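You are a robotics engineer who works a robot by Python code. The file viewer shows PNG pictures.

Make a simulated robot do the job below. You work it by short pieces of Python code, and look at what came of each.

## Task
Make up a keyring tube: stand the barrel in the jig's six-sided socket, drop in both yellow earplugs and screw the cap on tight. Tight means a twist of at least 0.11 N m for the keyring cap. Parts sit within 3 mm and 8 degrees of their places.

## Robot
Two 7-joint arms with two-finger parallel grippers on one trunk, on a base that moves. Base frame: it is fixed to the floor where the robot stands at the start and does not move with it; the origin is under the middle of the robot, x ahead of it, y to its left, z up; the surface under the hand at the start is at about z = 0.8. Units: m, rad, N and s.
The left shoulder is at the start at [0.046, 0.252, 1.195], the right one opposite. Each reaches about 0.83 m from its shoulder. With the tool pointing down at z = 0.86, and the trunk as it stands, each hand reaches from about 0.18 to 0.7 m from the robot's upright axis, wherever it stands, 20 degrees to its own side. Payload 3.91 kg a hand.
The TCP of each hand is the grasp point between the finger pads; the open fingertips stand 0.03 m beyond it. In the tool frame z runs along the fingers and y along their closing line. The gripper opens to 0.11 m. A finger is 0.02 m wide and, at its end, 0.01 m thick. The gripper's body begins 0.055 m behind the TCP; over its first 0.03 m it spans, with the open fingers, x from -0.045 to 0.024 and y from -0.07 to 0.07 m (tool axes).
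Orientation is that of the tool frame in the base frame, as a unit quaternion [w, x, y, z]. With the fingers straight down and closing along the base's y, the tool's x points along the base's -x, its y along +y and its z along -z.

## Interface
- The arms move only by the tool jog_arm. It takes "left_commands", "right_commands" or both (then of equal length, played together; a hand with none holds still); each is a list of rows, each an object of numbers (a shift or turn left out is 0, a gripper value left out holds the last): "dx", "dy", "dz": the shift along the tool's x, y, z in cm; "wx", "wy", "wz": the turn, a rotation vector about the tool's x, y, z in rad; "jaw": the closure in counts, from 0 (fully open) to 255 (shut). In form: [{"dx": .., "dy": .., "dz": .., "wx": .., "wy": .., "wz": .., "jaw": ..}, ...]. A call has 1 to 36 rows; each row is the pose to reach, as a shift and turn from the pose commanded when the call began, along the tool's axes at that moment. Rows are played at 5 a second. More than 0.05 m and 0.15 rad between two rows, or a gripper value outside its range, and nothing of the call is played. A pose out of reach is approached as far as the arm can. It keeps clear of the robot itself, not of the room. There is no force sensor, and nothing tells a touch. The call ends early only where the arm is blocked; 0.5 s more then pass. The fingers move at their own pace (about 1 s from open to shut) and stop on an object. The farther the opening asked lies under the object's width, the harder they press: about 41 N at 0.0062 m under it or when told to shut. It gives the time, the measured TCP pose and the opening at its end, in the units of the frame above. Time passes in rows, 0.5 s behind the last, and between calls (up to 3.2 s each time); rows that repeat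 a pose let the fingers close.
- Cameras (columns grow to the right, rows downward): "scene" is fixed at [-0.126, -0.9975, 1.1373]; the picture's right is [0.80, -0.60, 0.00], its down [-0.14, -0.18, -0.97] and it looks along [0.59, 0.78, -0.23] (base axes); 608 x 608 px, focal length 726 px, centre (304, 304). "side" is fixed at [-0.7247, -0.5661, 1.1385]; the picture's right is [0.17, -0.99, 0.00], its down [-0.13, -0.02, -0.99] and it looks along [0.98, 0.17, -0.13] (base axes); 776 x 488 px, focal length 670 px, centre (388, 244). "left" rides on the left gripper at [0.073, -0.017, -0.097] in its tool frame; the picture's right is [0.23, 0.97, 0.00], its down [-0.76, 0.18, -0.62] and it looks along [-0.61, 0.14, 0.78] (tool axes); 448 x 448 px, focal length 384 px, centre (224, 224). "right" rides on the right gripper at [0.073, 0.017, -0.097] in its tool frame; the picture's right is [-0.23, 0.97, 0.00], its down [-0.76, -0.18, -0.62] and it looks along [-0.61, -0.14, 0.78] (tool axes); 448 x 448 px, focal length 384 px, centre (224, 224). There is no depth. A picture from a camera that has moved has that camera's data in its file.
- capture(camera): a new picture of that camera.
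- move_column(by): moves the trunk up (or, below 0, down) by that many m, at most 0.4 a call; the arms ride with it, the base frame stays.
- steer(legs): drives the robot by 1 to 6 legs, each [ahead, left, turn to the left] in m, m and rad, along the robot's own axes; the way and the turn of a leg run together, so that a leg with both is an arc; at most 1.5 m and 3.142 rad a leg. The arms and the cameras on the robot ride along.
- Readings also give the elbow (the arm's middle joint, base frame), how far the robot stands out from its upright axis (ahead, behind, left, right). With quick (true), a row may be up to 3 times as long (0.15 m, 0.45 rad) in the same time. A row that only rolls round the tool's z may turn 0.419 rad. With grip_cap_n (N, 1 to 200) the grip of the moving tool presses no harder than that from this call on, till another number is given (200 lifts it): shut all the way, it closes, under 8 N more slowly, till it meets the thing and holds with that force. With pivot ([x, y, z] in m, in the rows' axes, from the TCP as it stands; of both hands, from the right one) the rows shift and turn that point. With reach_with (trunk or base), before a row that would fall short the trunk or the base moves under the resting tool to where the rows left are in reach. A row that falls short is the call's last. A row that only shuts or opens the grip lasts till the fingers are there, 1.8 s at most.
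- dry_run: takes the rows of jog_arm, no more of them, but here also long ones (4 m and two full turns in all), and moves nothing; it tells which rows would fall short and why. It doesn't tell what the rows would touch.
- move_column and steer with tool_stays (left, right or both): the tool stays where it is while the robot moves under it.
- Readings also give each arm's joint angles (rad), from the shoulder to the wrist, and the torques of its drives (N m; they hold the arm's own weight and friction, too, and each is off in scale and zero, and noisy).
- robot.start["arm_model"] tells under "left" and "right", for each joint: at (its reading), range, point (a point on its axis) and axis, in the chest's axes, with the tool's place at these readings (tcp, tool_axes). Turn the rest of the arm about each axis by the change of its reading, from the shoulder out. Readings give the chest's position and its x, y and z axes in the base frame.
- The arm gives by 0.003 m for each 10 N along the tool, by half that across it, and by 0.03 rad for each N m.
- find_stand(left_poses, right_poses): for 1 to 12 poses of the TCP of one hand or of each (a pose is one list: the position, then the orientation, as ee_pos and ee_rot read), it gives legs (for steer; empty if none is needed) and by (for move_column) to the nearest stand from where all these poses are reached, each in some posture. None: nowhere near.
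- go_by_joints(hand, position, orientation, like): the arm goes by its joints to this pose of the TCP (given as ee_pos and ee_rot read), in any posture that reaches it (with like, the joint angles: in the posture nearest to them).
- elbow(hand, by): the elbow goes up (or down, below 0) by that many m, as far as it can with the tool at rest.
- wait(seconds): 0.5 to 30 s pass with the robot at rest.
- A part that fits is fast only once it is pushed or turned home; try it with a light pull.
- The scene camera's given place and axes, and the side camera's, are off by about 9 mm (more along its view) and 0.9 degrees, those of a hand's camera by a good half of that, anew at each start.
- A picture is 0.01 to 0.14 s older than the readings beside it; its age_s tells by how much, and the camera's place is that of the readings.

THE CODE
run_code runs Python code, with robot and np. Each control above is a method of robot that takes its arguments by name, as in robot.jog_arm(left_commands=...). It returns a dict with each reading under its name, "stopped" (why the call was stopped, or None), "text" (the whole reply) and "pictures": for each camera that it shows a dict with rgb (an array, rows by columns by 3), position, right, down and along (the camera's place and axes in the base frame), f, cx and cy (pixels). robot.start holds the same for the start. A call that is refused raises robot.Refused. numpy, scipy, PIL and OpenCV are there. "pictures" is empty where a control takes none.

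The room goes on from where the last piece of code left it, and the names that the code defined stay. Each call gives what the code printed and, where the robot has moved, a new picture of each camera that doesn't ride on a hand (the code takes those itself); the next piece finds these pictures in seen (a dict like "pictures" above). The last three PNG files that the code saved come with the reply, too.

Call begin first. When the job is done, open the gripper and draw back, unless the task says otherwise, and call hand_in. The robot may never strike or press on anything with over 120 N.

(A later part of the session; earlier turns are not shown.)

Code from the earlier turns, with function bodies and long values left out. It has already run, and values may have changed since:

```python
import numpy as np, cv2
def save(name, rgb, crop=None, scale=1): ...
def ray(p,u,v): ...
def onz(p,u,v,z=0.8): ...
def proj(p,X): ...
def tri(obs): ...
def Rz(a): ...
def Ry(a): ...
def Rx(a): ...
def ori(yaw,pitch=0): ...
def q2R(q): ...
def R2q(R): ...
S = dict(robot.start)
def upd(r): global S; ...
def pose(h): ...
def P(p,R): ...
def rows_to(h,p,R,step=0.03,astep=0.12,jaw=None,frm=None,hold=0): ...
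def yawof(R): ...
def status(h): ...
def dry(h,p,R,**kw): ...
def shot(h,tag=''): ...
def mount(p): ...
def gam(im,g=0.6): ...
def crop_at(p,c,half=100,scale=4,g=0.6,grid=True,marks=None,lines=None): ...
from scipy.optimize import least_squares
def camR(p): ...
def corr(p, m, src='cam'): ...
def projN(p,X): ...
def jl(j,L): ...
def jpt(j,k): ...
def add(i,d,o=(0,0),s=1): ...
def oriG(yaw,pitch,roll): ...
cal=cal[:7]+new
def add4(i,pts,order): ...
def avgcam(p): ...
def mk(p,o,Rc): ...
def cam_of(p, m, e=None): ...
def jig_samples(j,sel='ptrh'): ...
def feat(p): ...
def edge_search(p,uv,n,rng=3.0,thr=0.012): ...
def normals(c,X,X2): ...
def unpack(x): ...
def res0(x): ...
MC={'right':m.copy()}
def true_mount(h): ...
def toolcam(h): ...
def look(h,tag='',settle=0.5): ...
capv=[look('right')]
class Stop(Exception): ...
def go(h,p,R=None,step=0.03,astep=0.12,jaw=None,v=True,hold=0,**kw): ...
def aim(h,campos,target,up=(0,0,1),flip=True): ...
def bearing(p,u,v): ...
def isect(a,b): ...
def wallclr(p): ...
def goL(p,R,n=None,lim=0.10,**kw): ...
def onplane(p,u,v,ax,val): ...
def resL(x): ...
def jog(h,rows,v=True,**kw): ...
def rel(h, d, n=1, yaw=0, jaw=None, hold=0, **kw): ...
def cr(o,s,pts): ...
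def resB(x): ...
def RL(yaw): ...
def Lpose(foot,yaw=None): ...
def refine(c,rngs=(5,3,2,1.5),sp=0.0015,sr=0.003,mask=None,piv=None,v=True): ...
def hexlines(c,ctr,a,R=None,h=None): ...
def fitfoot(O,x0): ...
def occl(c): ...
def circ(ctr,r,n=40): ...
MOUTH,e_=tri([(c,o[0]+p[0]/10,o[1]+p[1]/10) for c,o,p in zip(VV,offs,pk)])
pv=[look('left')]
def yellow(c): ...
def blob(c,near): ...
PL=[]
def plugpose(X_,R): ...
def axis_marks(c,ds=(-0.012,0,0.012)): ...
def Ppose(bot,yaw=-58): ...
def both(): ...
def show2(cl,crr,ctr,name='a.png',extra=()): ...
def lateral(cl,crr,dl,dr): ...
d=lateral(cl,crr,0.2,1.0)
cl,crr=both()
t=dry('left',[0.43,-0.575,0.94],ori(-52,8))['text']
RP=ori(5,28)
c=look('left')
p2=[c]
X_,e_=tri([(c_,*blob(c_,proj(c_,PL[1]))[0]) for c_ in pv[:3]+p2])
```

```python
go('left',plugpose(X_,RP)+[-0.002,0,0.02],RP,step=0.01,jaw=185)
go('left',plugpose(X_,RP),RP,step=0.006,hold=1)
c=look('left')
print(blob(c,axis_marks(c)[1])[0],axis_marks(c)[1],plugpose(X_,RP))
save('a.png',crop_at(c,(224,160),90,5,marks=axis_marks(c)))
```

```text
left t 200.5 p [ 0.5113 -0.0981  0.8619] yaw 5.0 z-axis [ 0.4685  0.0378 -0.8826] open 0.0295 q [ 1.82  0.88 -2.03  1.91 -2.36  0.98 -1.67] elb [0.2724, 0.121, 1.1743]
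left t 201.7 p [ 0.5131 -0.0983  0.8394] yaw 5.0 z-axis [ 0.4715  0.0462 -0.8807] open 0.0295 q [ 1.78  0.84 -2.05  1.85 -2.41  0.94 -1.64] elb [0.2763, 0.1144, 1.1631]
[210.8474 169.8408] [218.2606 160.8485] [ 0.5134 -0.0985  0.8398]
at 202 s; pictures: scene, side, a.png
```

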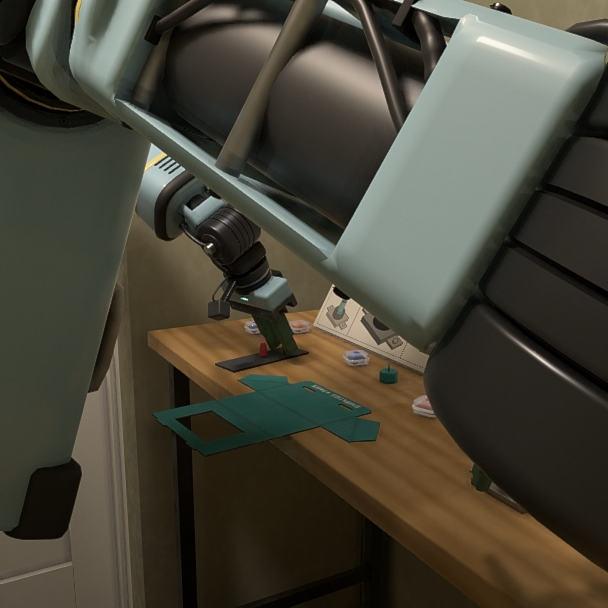

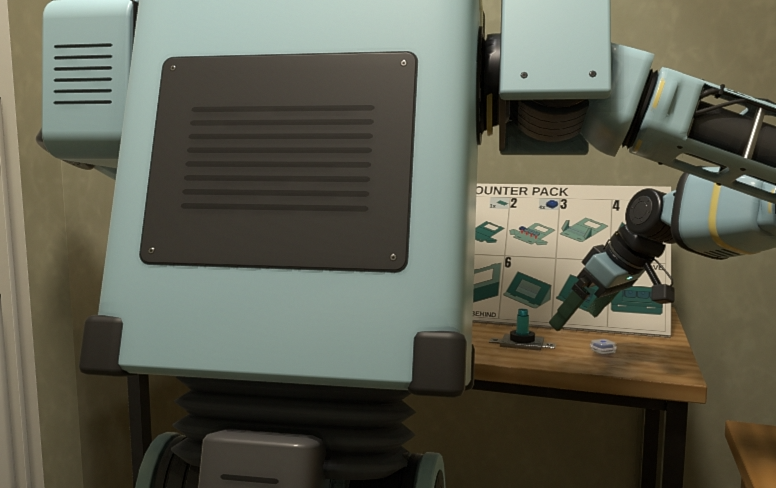

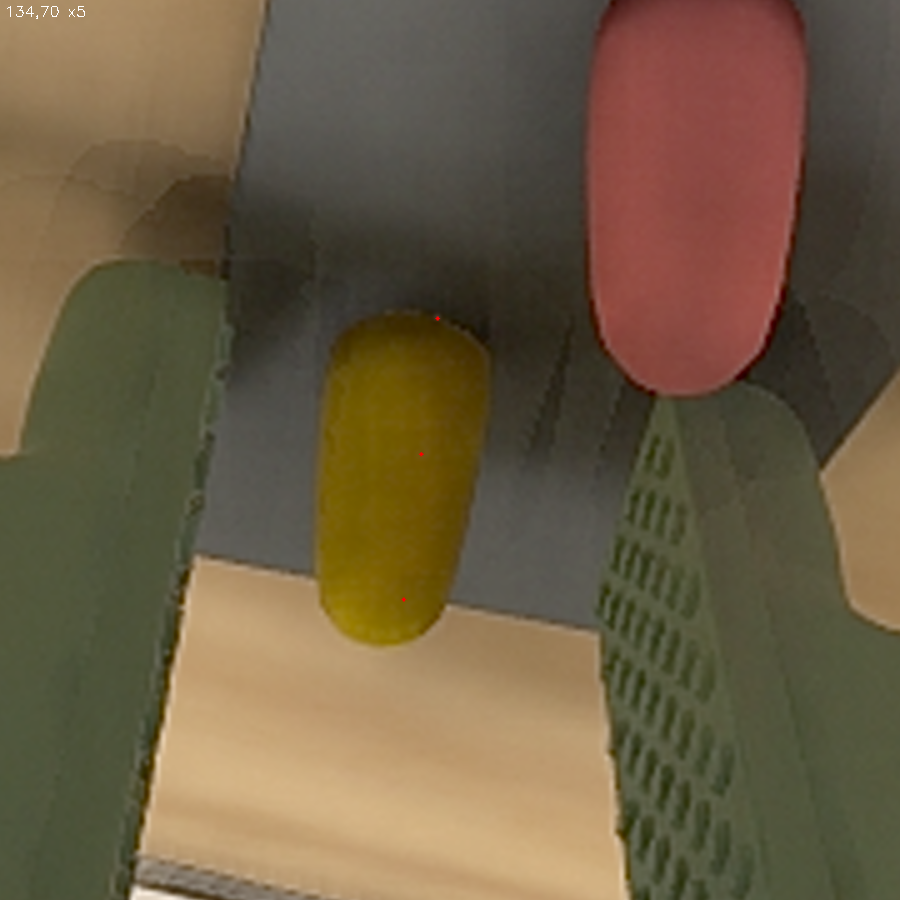

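```python
rel('left',[0.0013,-0.0012,0.0007],n=1,jaw=200,hold=3)
c=look('left')
jog('left',[{'jaw':255}],grip_cap_n=4)
for i in range(4):
    o=S['left_opening']; jog('left',[{'jaw':255}]*3)
    if abs(o-S['left_opening'])<0.0002: break
a=look('left')
rel('left',[0,0,0.04],n=6)
b=look('left')
save('a.png',np.hstack([crop_at(c_,(220,165),60,5,marks=axis_marks(c_)) for c_ in(c,a,b)]))
```

```text
left t 203.6 p [ 0.5155 -0.0993  0.8394] yaw 5.0 z-axis [ 0.4715  0.0462 -0.8807] open 0.0247 q [ 1.78  0.84 -2.05  1.85 -2.4   0.95 -1.64] elb [0.2785, 0.1138, 1.165]
left t 205.5 p [ 0.5154 -0.0993  0.8394] yaw 5.0 z-axis [ 0.4715  0.0462 -0.8807] open 0.0106 q [ 1.78  0.84 -2.05  1.85 -2.4   0.95 -1.64] elb [0.2785, 0.1138, 1.165]
left t 206.2 p [ 0.5154 -0.0993  0.8394] yaw 5.0 z-axis [ 0.4715  0.0462 -0.8807] open 0.0109 q [ 1.78  0.84 -2.05  1.85 -2.4   0.95 -1.64] elb [0.2785, 0.1138, 1.165]
left t 206.9 p [ 0.5154 -0.0993  0.8394] yaw 5.0 z-axis [ 0.4715  0.0462 -0.8807] open 0.0109 q [ 1.78  0.84 -2.05  1.85 -2.4   0.95 -1.64] elb [0.2785, 0.1138, 1.165]
left t 209.0 p [ 0.5154 -0.1008  0.878 ] yaw 4.9 z-axis [ 0.4699  0.0456 -0.8816] open 0.0109 q [ 1.85  0.87 -2.02  1.92 -2.33  1.   -1.69] elb [0.2764, 0.1194, 1.1861]
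at 210 s; pictures: scene, side, a.png
```

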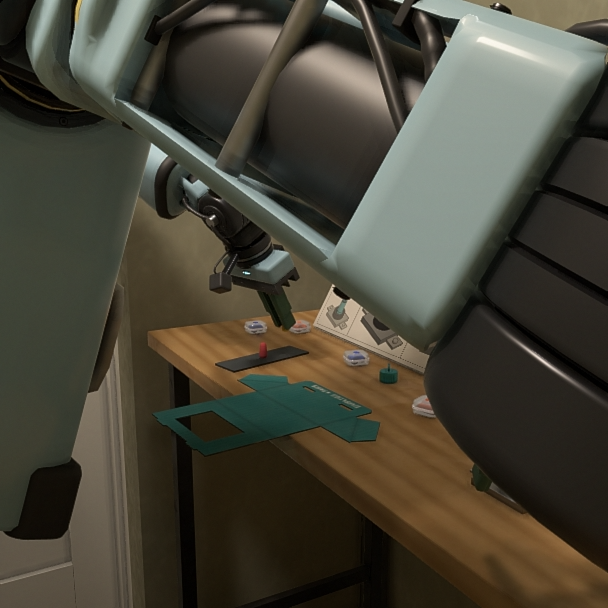

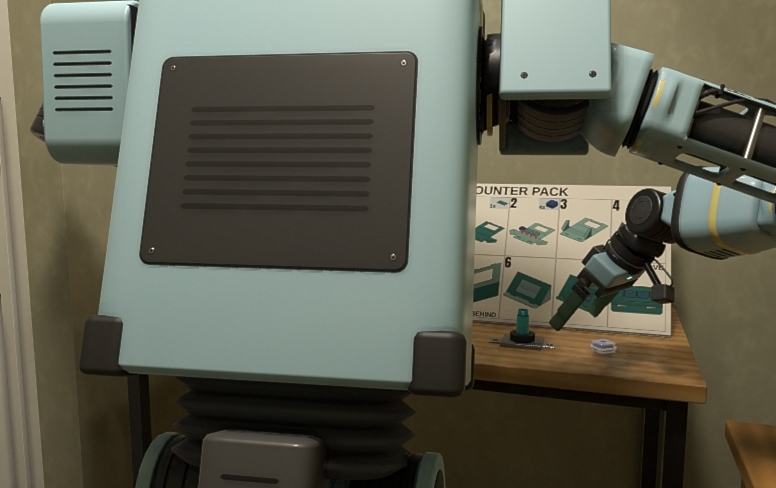

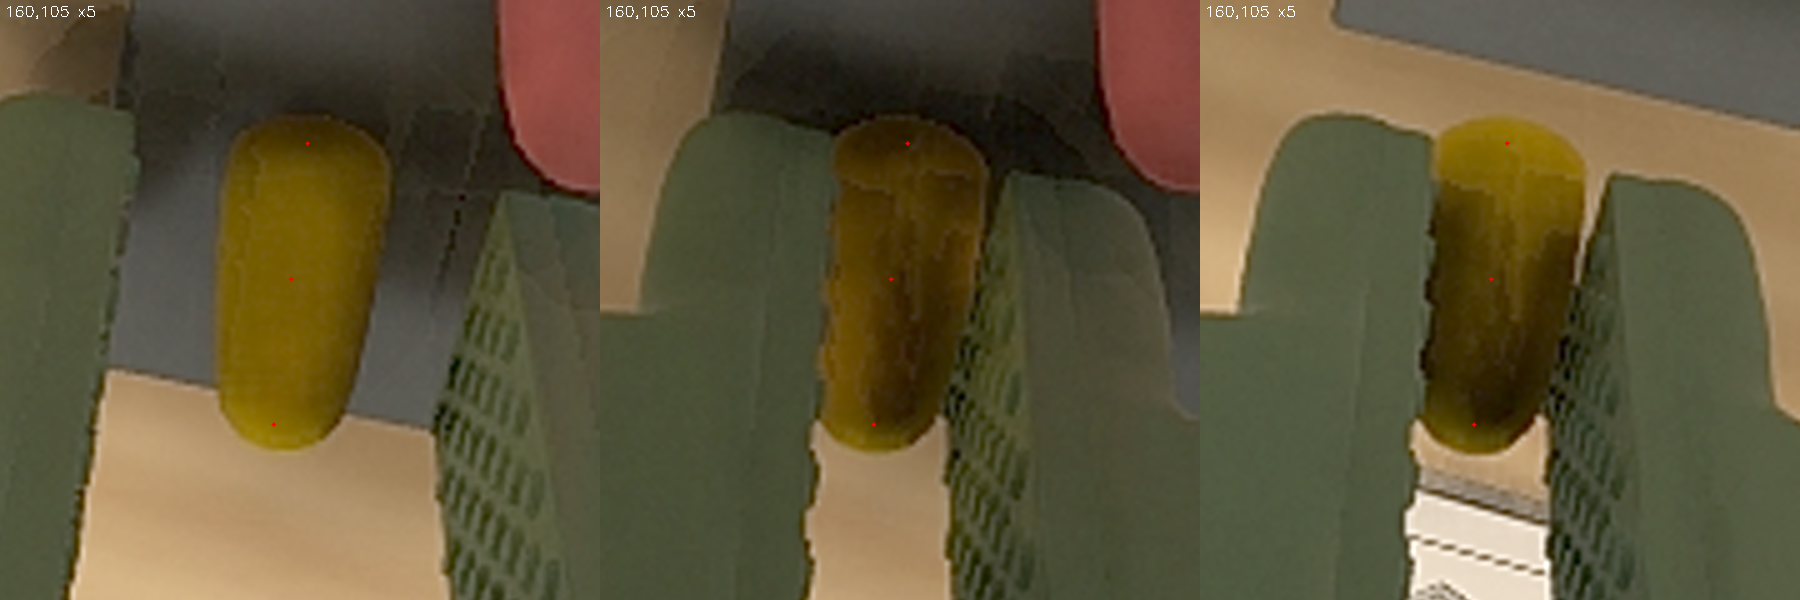

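```python
Rg=a['tR'].copy(); Yg=yawof(Rg); PB=np.array([0.0061,-0.0001,0.040])
goL(*Ppose([0.49,-0.14,0.90],-5))
goL(*Ppose([0.44,-0.50,0.91],-52))
goL(*Ppose([MOUTH[0],MOUTH[1],0.89]))
go('left',*Ppose([MOUTH[0],MOUTH[1],0.869]),step=0.006,hold=1)
cl,crr=both(); show2(cl,crr,MOUTH+[0,0,0.008])
```

```text
elbow [0.2687, 0.1311, 1.1972] clear 0.185
left t 211.6 p [ 0.4778 -0.1386  0.9378] yaw -5.6 z-axis [ 0.4643 -0.0419 -0.8847] open 0.0109 q [ 1.99  0.91 -2.02  2.13 -2.23  1.07 -1.79] elb [0.2676, 0.1299, 1.2155]
  elbow [0.2676, 0.1299, 1.2155] clear 0.186
  elbow [0.2942, 0.1009, 1.2101] clear 0.189
  elbow [0.3237, 0.0564, 1.2107] clear 0.212
  elbow [0.3451, 0.0216, 1.2131] clear 0.237
  elbow [0.358, -0.0258, 1.2087] clear 0.281
  elbow [0.3728, -0.0768, 1.2126] clear 0.329
left t 217.7 p [ 0.4328 -0.4917  0.9485] yaw -51.8 z-axis [ 0.2931 -0.3687 -0.8821] open 0.0109 q [ 1.93  0.06 -1.88  1.72 -2.    0.94 -2.18] elb [0.3766, -0.1264, 1.2085]
  elbow [0.3766, -0.1264, 1.2085] clear 0.377
  elbow [0.3715, -0.1736, 1.1963] clear 0.425
left t 219.9 p [ 0.4306 -0.594   0.9258] yaw -57.7 z-axis [ 0.2495 -0.4033 -0.8804] open 0.0109 q [ 1.84 -0.24 -1.86  1.33 -1.9   0.89 -2.41] elb [0.3573, -0.2212, 1.1769]
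  elbow [0.3573, -0.2212, 1.1769] clear 0.474
left t 220.9 p [ 0.4309 -0.595   0.9099] yaw -58.1 z-axis [ 0.2567 -0.3974 -0.881 ] open 0.0109 q [ 1.81 -0.25 -1.89  1.31 -1.92  0.87 -2.41] elb [0.3563, -0.2249, 1.1657]
refine [-0.0007 -0.0003  0.0005 -0.0001 -0.0003  0.0011] inl 73 / 78
refine [-0.0008 -0.     -0.0003 -0.0021  0.0004  0.0001] inl 99 / 114
at 221 s; pictures: scene, side, a.png
```

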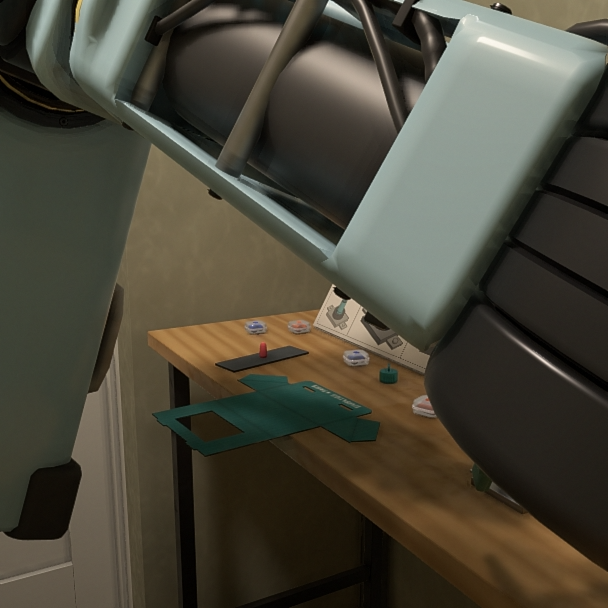

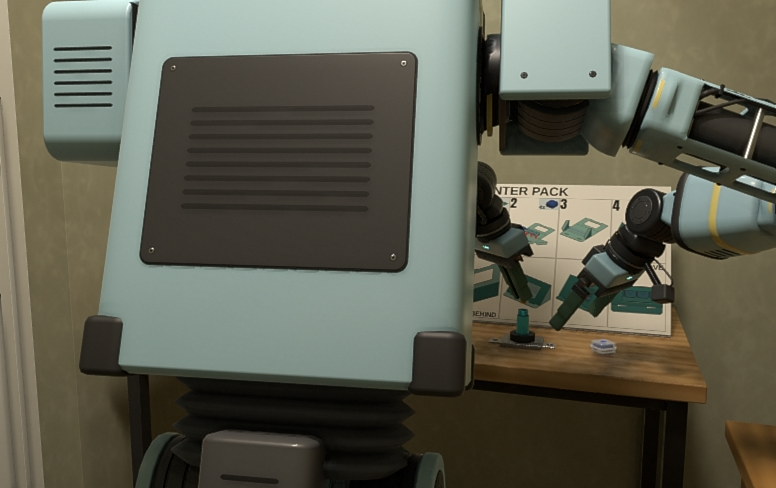

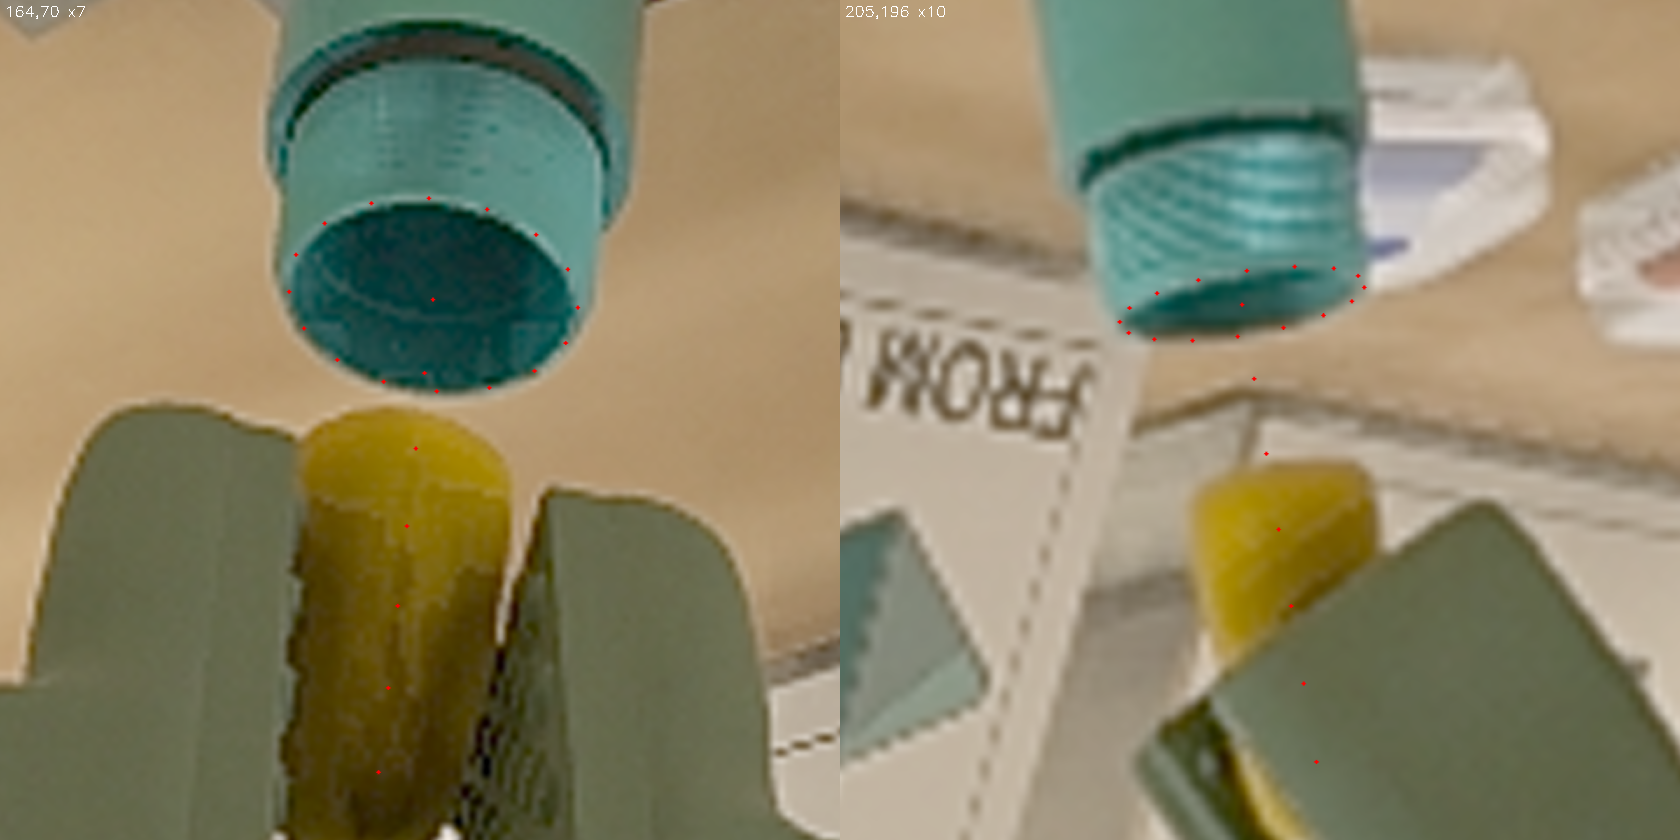

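```python
d=lateral(cl,crr,0.1,-0.6); print(d)
rel('left',d+[0,0,-0.007],n=3)
rel('left',[0,0,-0.009],n=5,hold=1)
cl,crr=both(); show2(cl,crr,MOUTH+[0,0,0.004])
```

```text
[ 0.0005 -0.0004  0.    ]
left t 222.4 p [ 0.4316 -0.596   0.9009] yaw -58.1 z-axis [ 0.2567 -0.3974 -0.881 ] open 0.0109 q [ 1.79 -0.26 -1.9   1.29 -1.93  0.86 -2.41] elb [0.3499, -0.2298, 1.1651]
left t 223.9 p [ 0.4304 -0.5977  0.8935] yaw -58.1 z-axis [ 0.2577 -0.3953 -0.8817] open 0.0109 q [ 1.78 -0.26 -1.91  1.28 -1.94  0.85 -2.41] elb [0.3507, -0.2315, 1.1602]
refine [-0.      0.0003  0.0004  0.0001  0.0015  0.0012] inl 82 / 97
refine [-0.0007  0.0001 -0.0004 -0.0022  0.0004  0.0002] inl 95 / 110
at 224 s; pictures: scene, side, a.png
```

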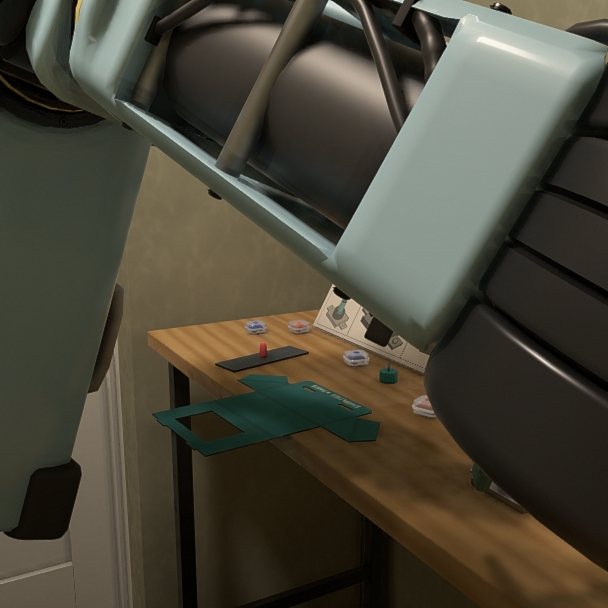

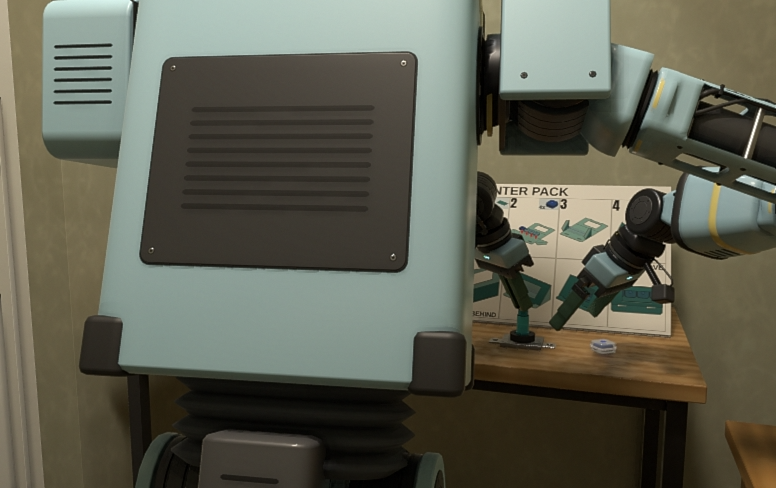

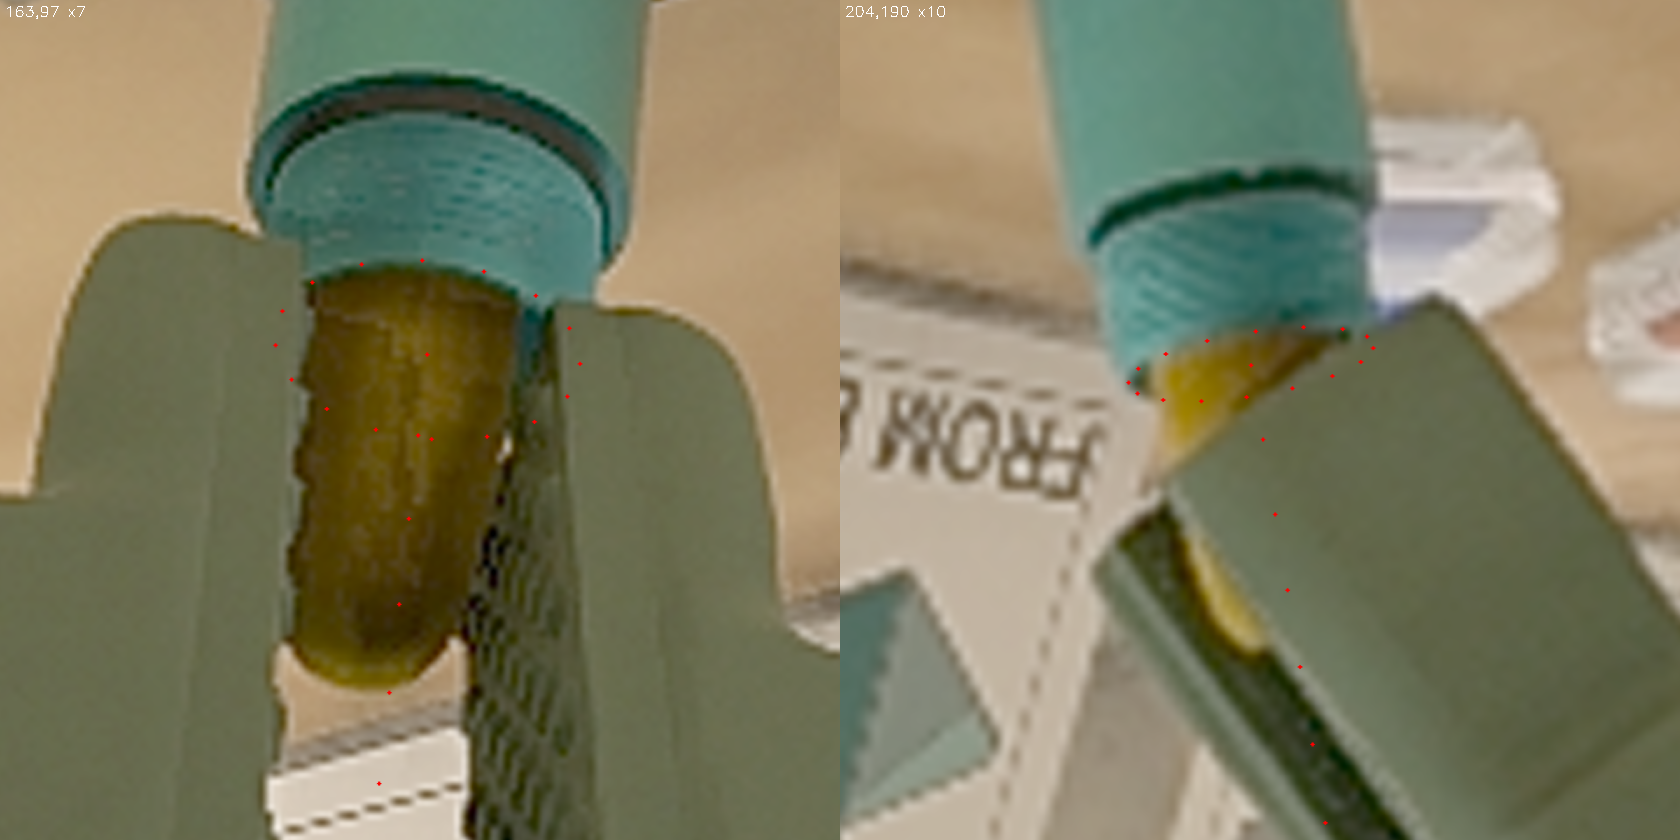

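```python
rel('left',lateral(cl,crr,0.6,0.6),n=1,hold=1)
jog('left',[{'jaw':220}]*4)
cl,crr=both(); show2(cl,crr,MOUTH+[0,0,0.004],'a.png')
jog('left',[{'jaw':170}]*3)
rel('left',[-0.003,0.005,0.04],n=4)
c=look('left'); save('b.png',crop_at(c,proj(c,MOUTH),60,7,g=0.5))
```

```text
left t 224.8 p [ 0.4301 -0.596   0.8922] yaw -58.1 z-axis [ 0.2567 -0.3974 -0.881 ] open 0.0109 q [ 1.78 -0.26 -1.91  1.28 -1.94  0.85 -2.41] elb [0.3496, -0.2275, 1.1598]
left t 226.2 p [ 0.4301 -0.5961  0.8923] yaw -58.1 z-axis [ 0.2567 -0.3974 -0.881 ] open 0.0149 q [ 1.78 -0.26 -1.91  1.28 -1.94  0.85 -2.41] elb [0.3496, -0.2275, 1.1598]
refine [0.     0.0004 0.0008 0.0007 0.0005 0.0011] inl 84 / 101
refine [-0.0008 -0.     -0.0003 -0.0022  0.0003  0.0001] inl 97 / 114
left t 227.7 p [ 0.4301 -0.5961  0.8923] yaw -58.1 z-axis [ 0.2567 -0.3974 -0.881 ] open 0.0369 q [ 1.78 -0.26 -1.91  1.28 -1.94  0.85 -2.41] elb [0.3496, -0.2275, 1.1598]
left t 228.9 p [ 0.4279 -0.5905  0.9325] yaw -58.1 z-axis [ 0.2567 -0.3974 -0.881 ] open 0.0369 q [ 1.86 -0.23 -1.86  1.37 -1.9   0.91 -2.39] elb [0.36, -0.2222, 1.1848]
at 229 s; pictures: scene, side, a.png, b.png
```

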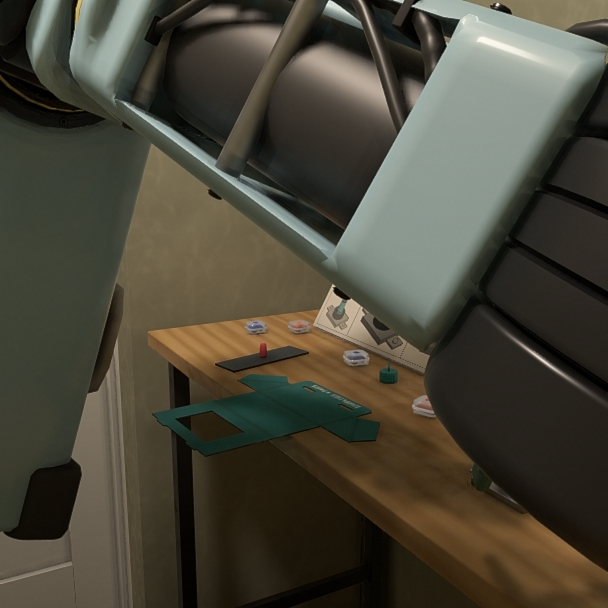

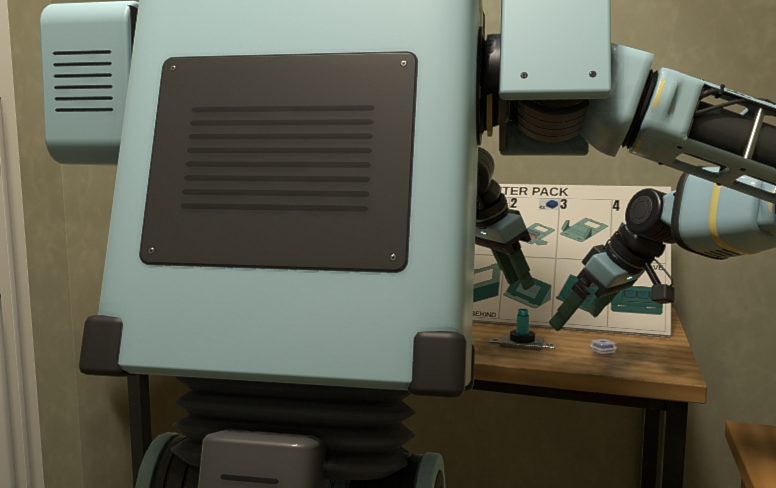

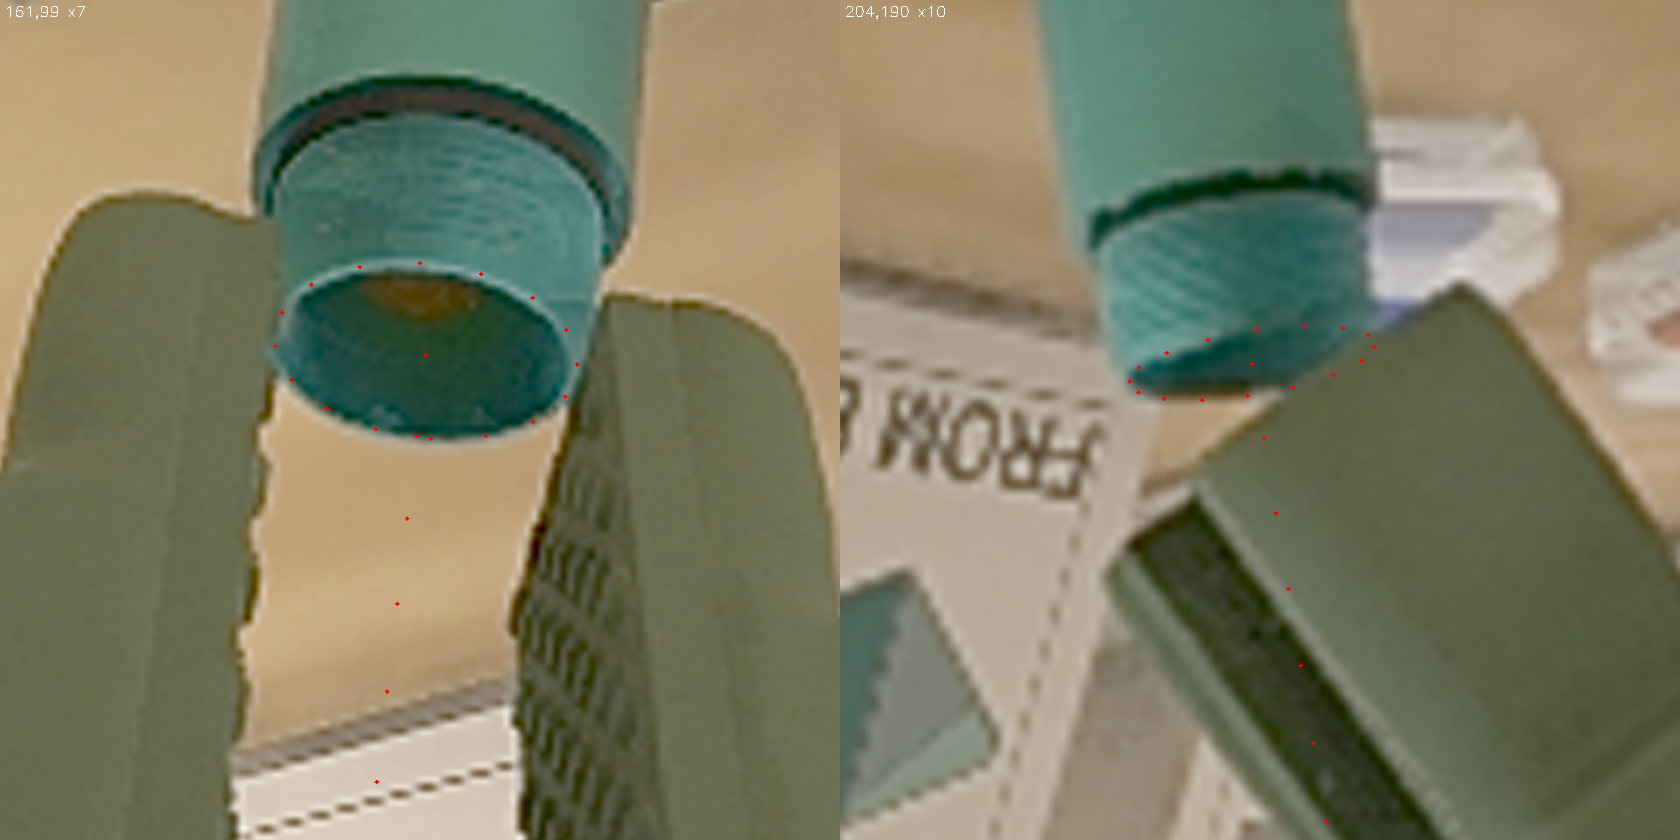

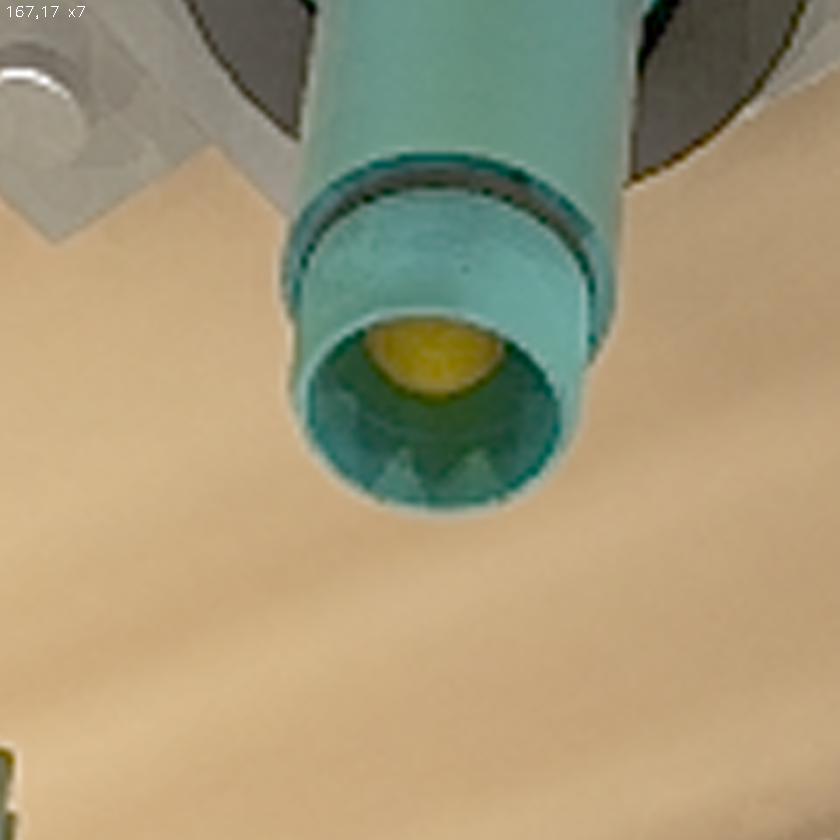

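```python
goL([0.45,-0.47,0.96],ori(-48,25))
goL([0.52,-0.27,0.90],ori(-35,20))
cv_=[look('left')]
goL([0.545,-0.285,0.885],ori(-10,10),jaw=110)
cv_.append(look('left'))
C1=np.array([0.575,-0.287,0.81])
save('a.png',np.hstack([crop_at(c,proj(c,C1),50,7) for c in cv_]))
save('b.png',np.hstack([gam(c['rgb']) for c in cv_]))
```

```text
elbow [0.3687, -0.1874, 1.1974] clear 0.439
  elbow [0.3722, -0.1491, 1.2054] clear 0.400
left t 232.6 p [ 0.4513 -0.4685  0.9595] yaw -48.2 z-axis [ 0.2846 -0.3108 -0.9069] open 0.0369 q [ 1.96  0.09 -1.86  1.7  -1.9   0.99 -2.23] elb [0.3738, -0.1157, 1.219]
  elbow [0.3738, -0.1157, 1.219] clear 0.367
  elbow [0.3727, -0.0726, 1.2109] clear 0.324
  elbow [0.3685, -0.0417, 1.2124] clear 0.295
  elbow [0.356, -0.0036, 1.2056] clear 0.259
left t 236.8 p [ 0.5199 -0.2705  0.9007] yaw -34.6 z-axis [ 0.2822 -0.1993 -0.9384] open 0.0369 q [ 1.92  0.51 -1.98  1.74 -1.88  0.9  -2.38] elb [0.3449, 0.0226, 1.1995]
  elbow [0.3449, 0.0226, 1.1995] clear 0.236
  elbow [0.3514, 0.006, 1.1954] clear 0.251
  elbow [0.3563, -0.0129, 1.1914] clear 0.268
left t 240.2 p [ 0.5462 -0.2867  0.8838] yaw -9.7 z-axis [ 0.1692 -0.0323 -0.9851] open 0.0631 q [ 1.87  0.32 -1.96  1.45 -1.7   1.08 -2.12] elb [0.3655, -0.0363, 1.1915]
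  elbow [0.3655, -0.0363, 1.1915] clear 0.290
at 241 s; pictures: scene, side, a.png, b.png
```

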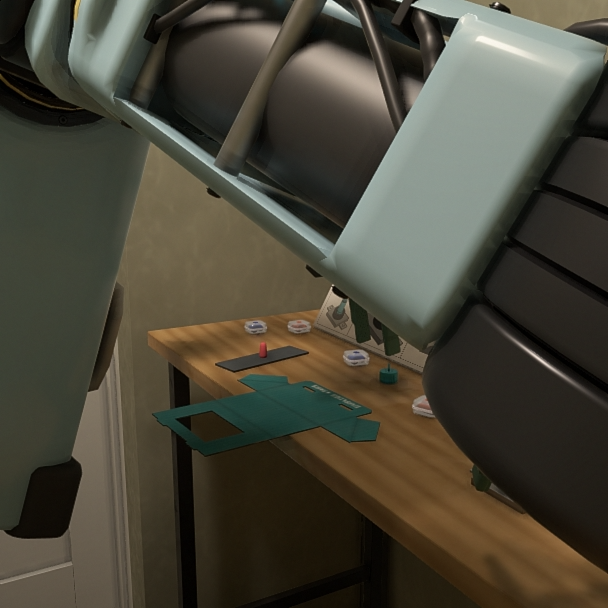

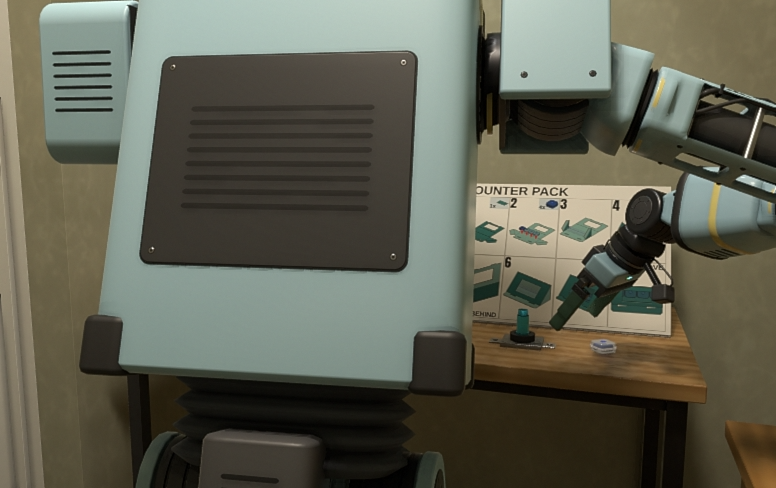

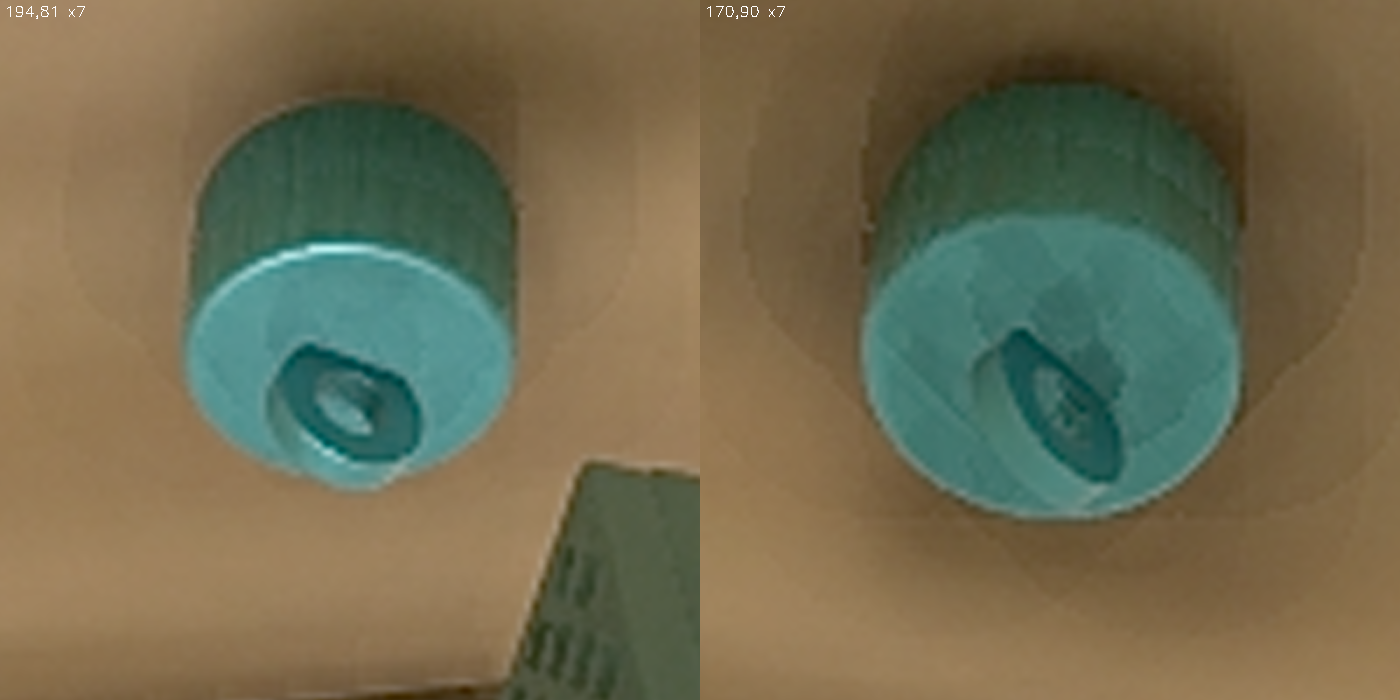

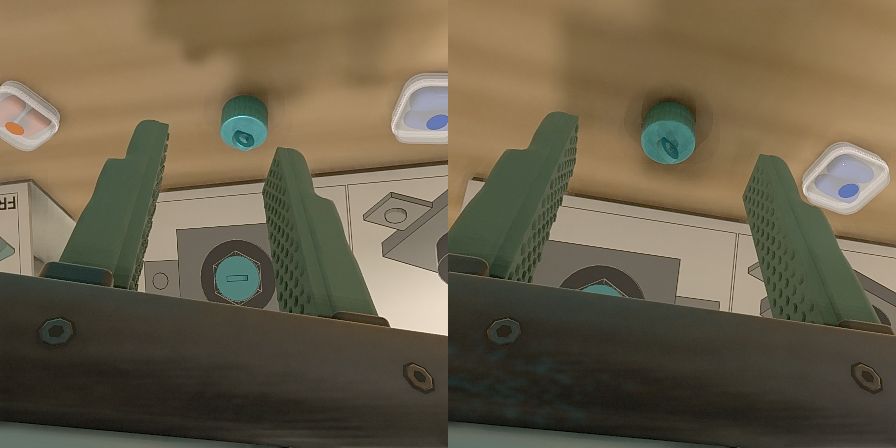

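```python
def cap_samples(c,x,top=True):
    # x: cx,cy,z0,h,r
    v=c['position'][:2]-x[:2]; a0=np.arctan2(v[1],v[0]); Ps=[];Ts=[]
    def arc(ts,z):
        for t in ts: Ps.append([x[0]+x[4]*np.cos(t),x[1]+x[4]*np.sin(t),z]); Ts.append([-np.sin(t),np.cos(t),0])
    if top: arc(a0+np.linspace(0,2*np.pi,48,endpoint=False),x[2]+x[3])
    arc(a0+np.linspace(-1.3,1.3,24),x[2])
    b=np.arccos(x[4]/np.linalg.norm(v))
    for s_ in(-1,1):
        for z in np.linspace(0.15,0.85,8): Ps.append([x[0]+x[4]*np.cos(a0+s_*b),x[1]+x[4]*np.sin(a0+s_*b),x[2]+z*x[3]]); Ts.append([0,0,1])
    Ps=np.array(Ps); return Ps,Ps+0.0005*np.array(Ts)
def fitcap(cs,x0,sd,rngs=(7,4,2.5,1.5,1.25),v=True):
    x=np.array(x0,float)
    for rng in rngs:
        D=[]
        for c in cs:
            uv,n=normals(c,*cap_samples(c,x)); q,ok=edge_search(c,uv,n,rng); D.append((q,n,ok))
        def f(x):
            out=[];sc=max(0.4,rng/3)
            for c,(q,n,ok) in zip(cs,D):
                d=((projN(c,cap_samples(c,x)[0])-q)*n).sum(1)[ok]; out.append(np.sign(d)*np.sqrt(np.log1p((d/sc)**2)))
            return np.concatenate(out+[(x-x0)/np.array(sd)])
        x=least_squares(f,x,x_scale=0.001).x
    if v: print('cap',x)
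    return x
xs_=[fitcap([c],np.array([0.576,-0.287,0.8,0.015,0.012]),[.01,.01,1e-5,.003,.003]) for c in cv_+[capv[2]]]
fitcap([capv[0]],np.array([0.5278,-0.2545,0.8,0.015,0.012]),[.01,.01,1e-5,.003,.003])
save('a.png',np.hstack([crop_at(c,proj(c,C1),45,6,marks=projN(c,cap_samples(c,x)[0])) for c,x in zip(cv_+[capv[2]],xs_)]))
```

```text
cap [ 0.5719 -0.2857  0.8     0.0154  0.0126]
cap [ 0.573  -0.2869  0.8     0.015   0.0128]
cap [ 0.5741 -0.2865  0.8     0.0153  0.0128]
cap [ 0.5278 -0.2547  0.8     0.0158  0.0125]
at 241 s; pictures: a.png
```

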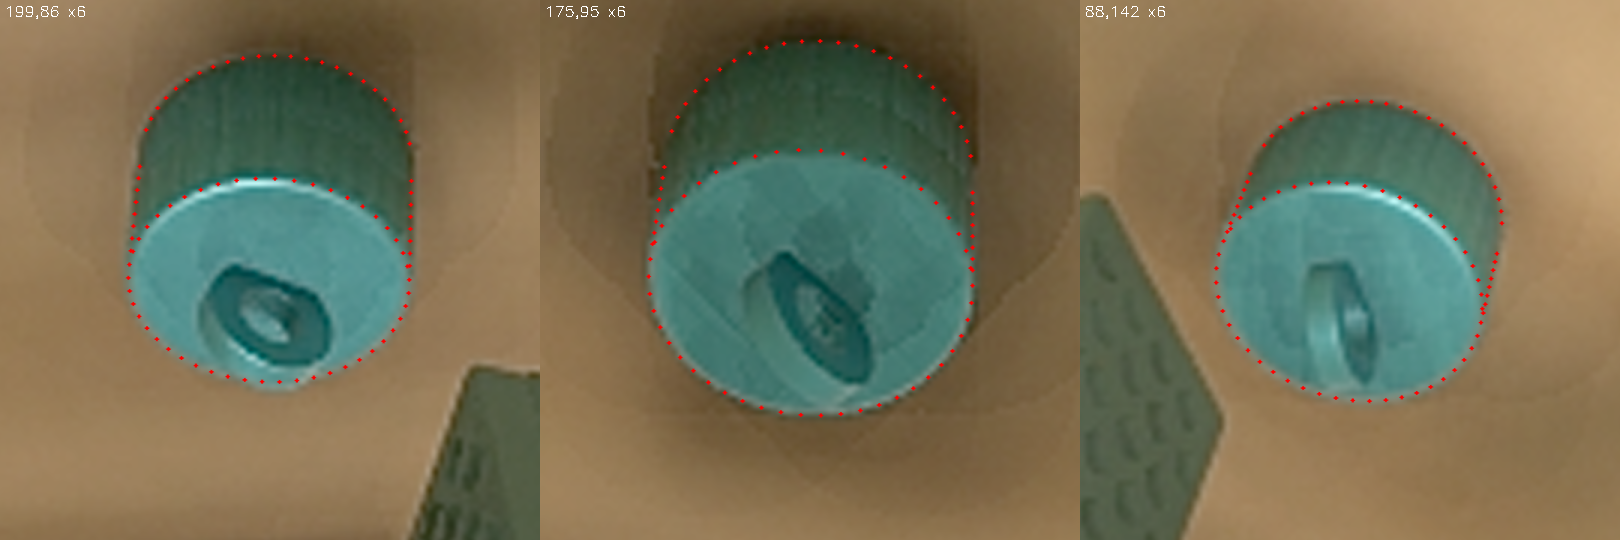

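```python
c=cam_of(cal[0],MC['right'])
print([onz(c,u/2,v/2) for u,v in[(622,159),(505,68),(447,380),(616,342),(231,266)]])
CP=np.array([0.573,-0.2868]); RC=ori(-15,10)
def cappose(xy,R,ztip=0.8055): 
    p=np.array([xy[0],xy[1],ztip+0.003])-R@np.array([0,0,0.027]); return p
dry('left',cappose(CP,RC),RC); dry('left',cappose([0.46,-0.485],ori(-35,10)),ori(-35,10))
go('left',cappose(CP,RC)+[-0.004,0,0.03],RC,step=0.012,jaw=135)
c=look('left'); x=fitcap([c],np.r_[CP,0.8,0.0155,0.0127],[.01,.01,1e-5,.001,.001])
assert np.linalg.norm(x[:2]-CP)<0.004
go('left',cappose(x[:2],RC),RC,step=0.007,hold=1)
c=look('left'); x=fitcap([c],x,[.01,.01,1e-5,.001,.001]); ct=c['tR'].T@(np.r_[x[:2],0.8085]-c['tp']); print(ct)
save('a.png',crop_at(c,(224,170),100,4,marks=projN(c,cap_samples(c,x)[0])))
```

```text
[array([ 0.4543, -0.3952,  0.8   ]), array([ 0.4134, -0.4315,  0.8   ]), array([ 0.5342, -0.4819,  0.8   ]), array([ 0.5328, -0.4056,  0.8   ]), array([ 0.4591, -0.5537,  0.8   ])]
every row is in reach
every row is in reach
left t 241.8 p [ 0.5645 -0.2835  0.8657] yaw -15.0 z-axis [ 0.1695 -0.0404 -0.9847] open 0.0529 q [ 1.82  0.3  -1.95  1.33 -1.69  1.04 -2.29] elb [0.3673, -0.0459, 1.1719]
cap [ 0.5734 -0.2864  0.8     0.015   0.0129]
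left t 244.1 p [ 0.569  -0.2846  0.8333] yaw -15.1 z-axis [ 0.165  -0.044  -0.9853] open 0.052 q [ 1.76  0.26 -1.96  1.25 -1.7   1.   -2.33] elb [0.3626, -0.0566, 1.1529]
cap [ 0.5723 -0.2862  0.8     0.0147  0.0129]
[ 0.0007 -0.0006  0.025 ]
at 245 s; pictures: scene, side, a.png
```

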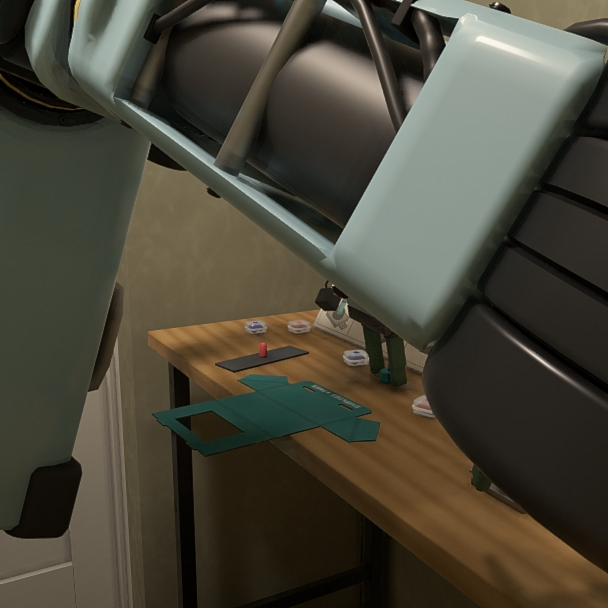

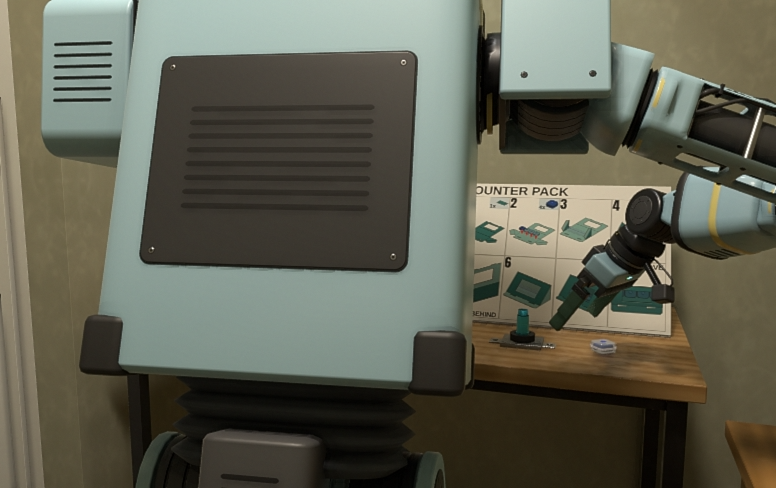

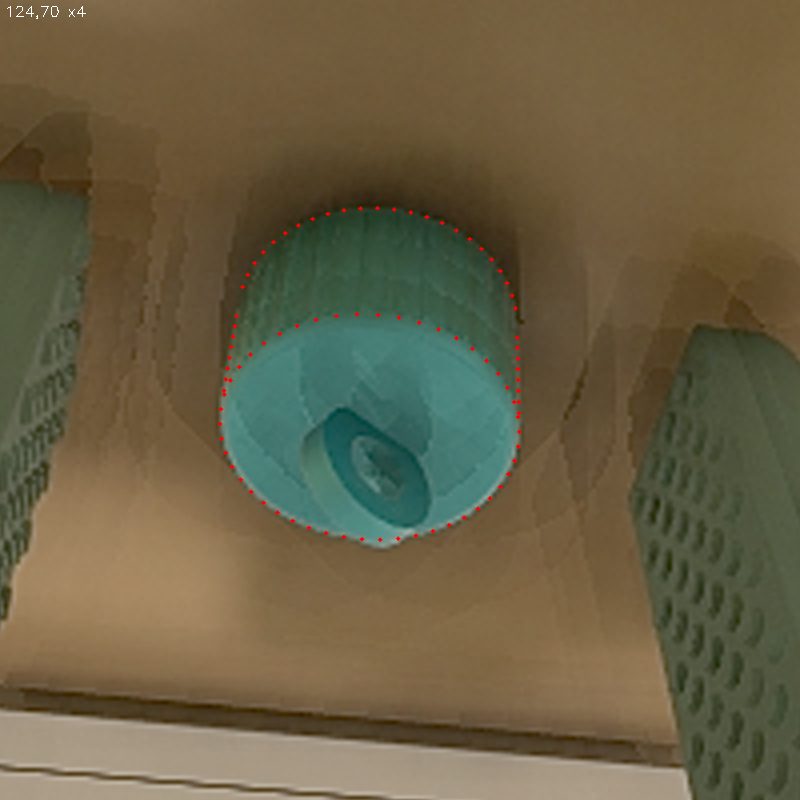

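```python
jog('left',[{'dy':-0.04,'jaw':175}]*3)
jog('left',[{'jaw':255}],grip_cap_n=10); jog('left',[{'jaw':255}]*3)
a=look('left'); Rg=a['tR'].copy(); Yg=yawof(Rg); PB=Rg.T@(np.r_[x[:2],0.8]-a['tp'])
assert 0.022<S['left_opening']<0.028
rel('left',[-0.005,0,0.045],n=5)
b=look('left')
SP=np.array([0.465,-0.48])
goL(*Ppose([0.50,-0.38,0.86],-22))
goL(*Ppose([SP[0],SP[1],0.83],-30))
go('left',*Ppose([SP[0],SP[1],0.806],-30),step=0.008,hold=1)
c=look('left'); print(c['tp']+c['tR']@PB)
save('a.png',np.hstack([crop_at(c_,(224,170),100,3) for c_ in(a,b,c)]))
```

```text
left t 246.9 p [ 0.5689 -0.2847  0.8333] yaw -15.1 z-axis [ 0.165  -0.044  -0.9853] open 0.0344 q [ 1.76  0.26 -1.96  1.25 -1.7   1.   -2.33] elb [0.3626, -0.0566, 1.1529]
left t 247.9 p [ 0.5689 -0.2847  0.8333] yaw -15.1 z-axis [ 0.165  -0.044  -0.9853] open 0.025 q [ 1.76  0.26 -1.96  1.25 -1.7   1.   -2.33] elb [0.3626, -0.0566, 1.1529]
left t 248.6 p [ 0.5689 -0.2847  0.8333] yaw -15.1 z-axis [ 0.165  -0.044  -0.9853] open 0.0251 q [ 1.76  0.26 -1.96  1.25 -1.7   1.   -2.33] elb [0.3626, -0.0566, 1.1529]
left t 250.6 p [ 0.5639 -0.284   0.8798] yaw -15.0 z-axis [ 0.165  -0.0438 -0.9853] open 0.0251 q [ 1.84  0.3  -1.93  1.35 -1.68  1.07 -2.29] elb [0.3631, -0.0433, 1.1797]
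  elbow [0.3694, -0.0642, 1.1836] clear 0.317
left t 253.0 p [ 0.4967 -0.3783  0.8925] yaw -22.0 z-axis [ 0.1548 -0.0707 -0.9854] open 0.0251 q [ 1.88  0.16 -1.94  1.49 -1.71  1.1  -2.12] elb [0.3731, -0.0924, 1.1892]
  elbow [0.3731, -0.0924, 1.1892] clear 0.344
  elbow [0.3717, -0.136, 1.178] clear 0.387
left t 255.1 p [ 0.4605 -0.4767  0.8637] yaw -30.0 z-axis [ 0.145  -0.0822 -0.986 ] open 0.0251 q [ 1.78 -0.11 -1.94  1.3  -1.73  1.1  -2.17] elb [0.3628, -0.1814, 1.1594]
  elbow [0.3628, -0.1814, 1.1594] clear 0.434
left t 256.6 p [ 0.4627 -0.4769  0.8382] yaw -29.9 z-axis [ 0.1537 -0.0885 -0.9841] open 0.0251 q [ 1.74 -0.13 -1.96  1.25 -1.76  1.06 -2.18] elb [0.3639, -0.1831, 1.1448]
[ 0.4658 -0.4794  0.8048]
at 257 s; pictures: scene, side, a.png
```

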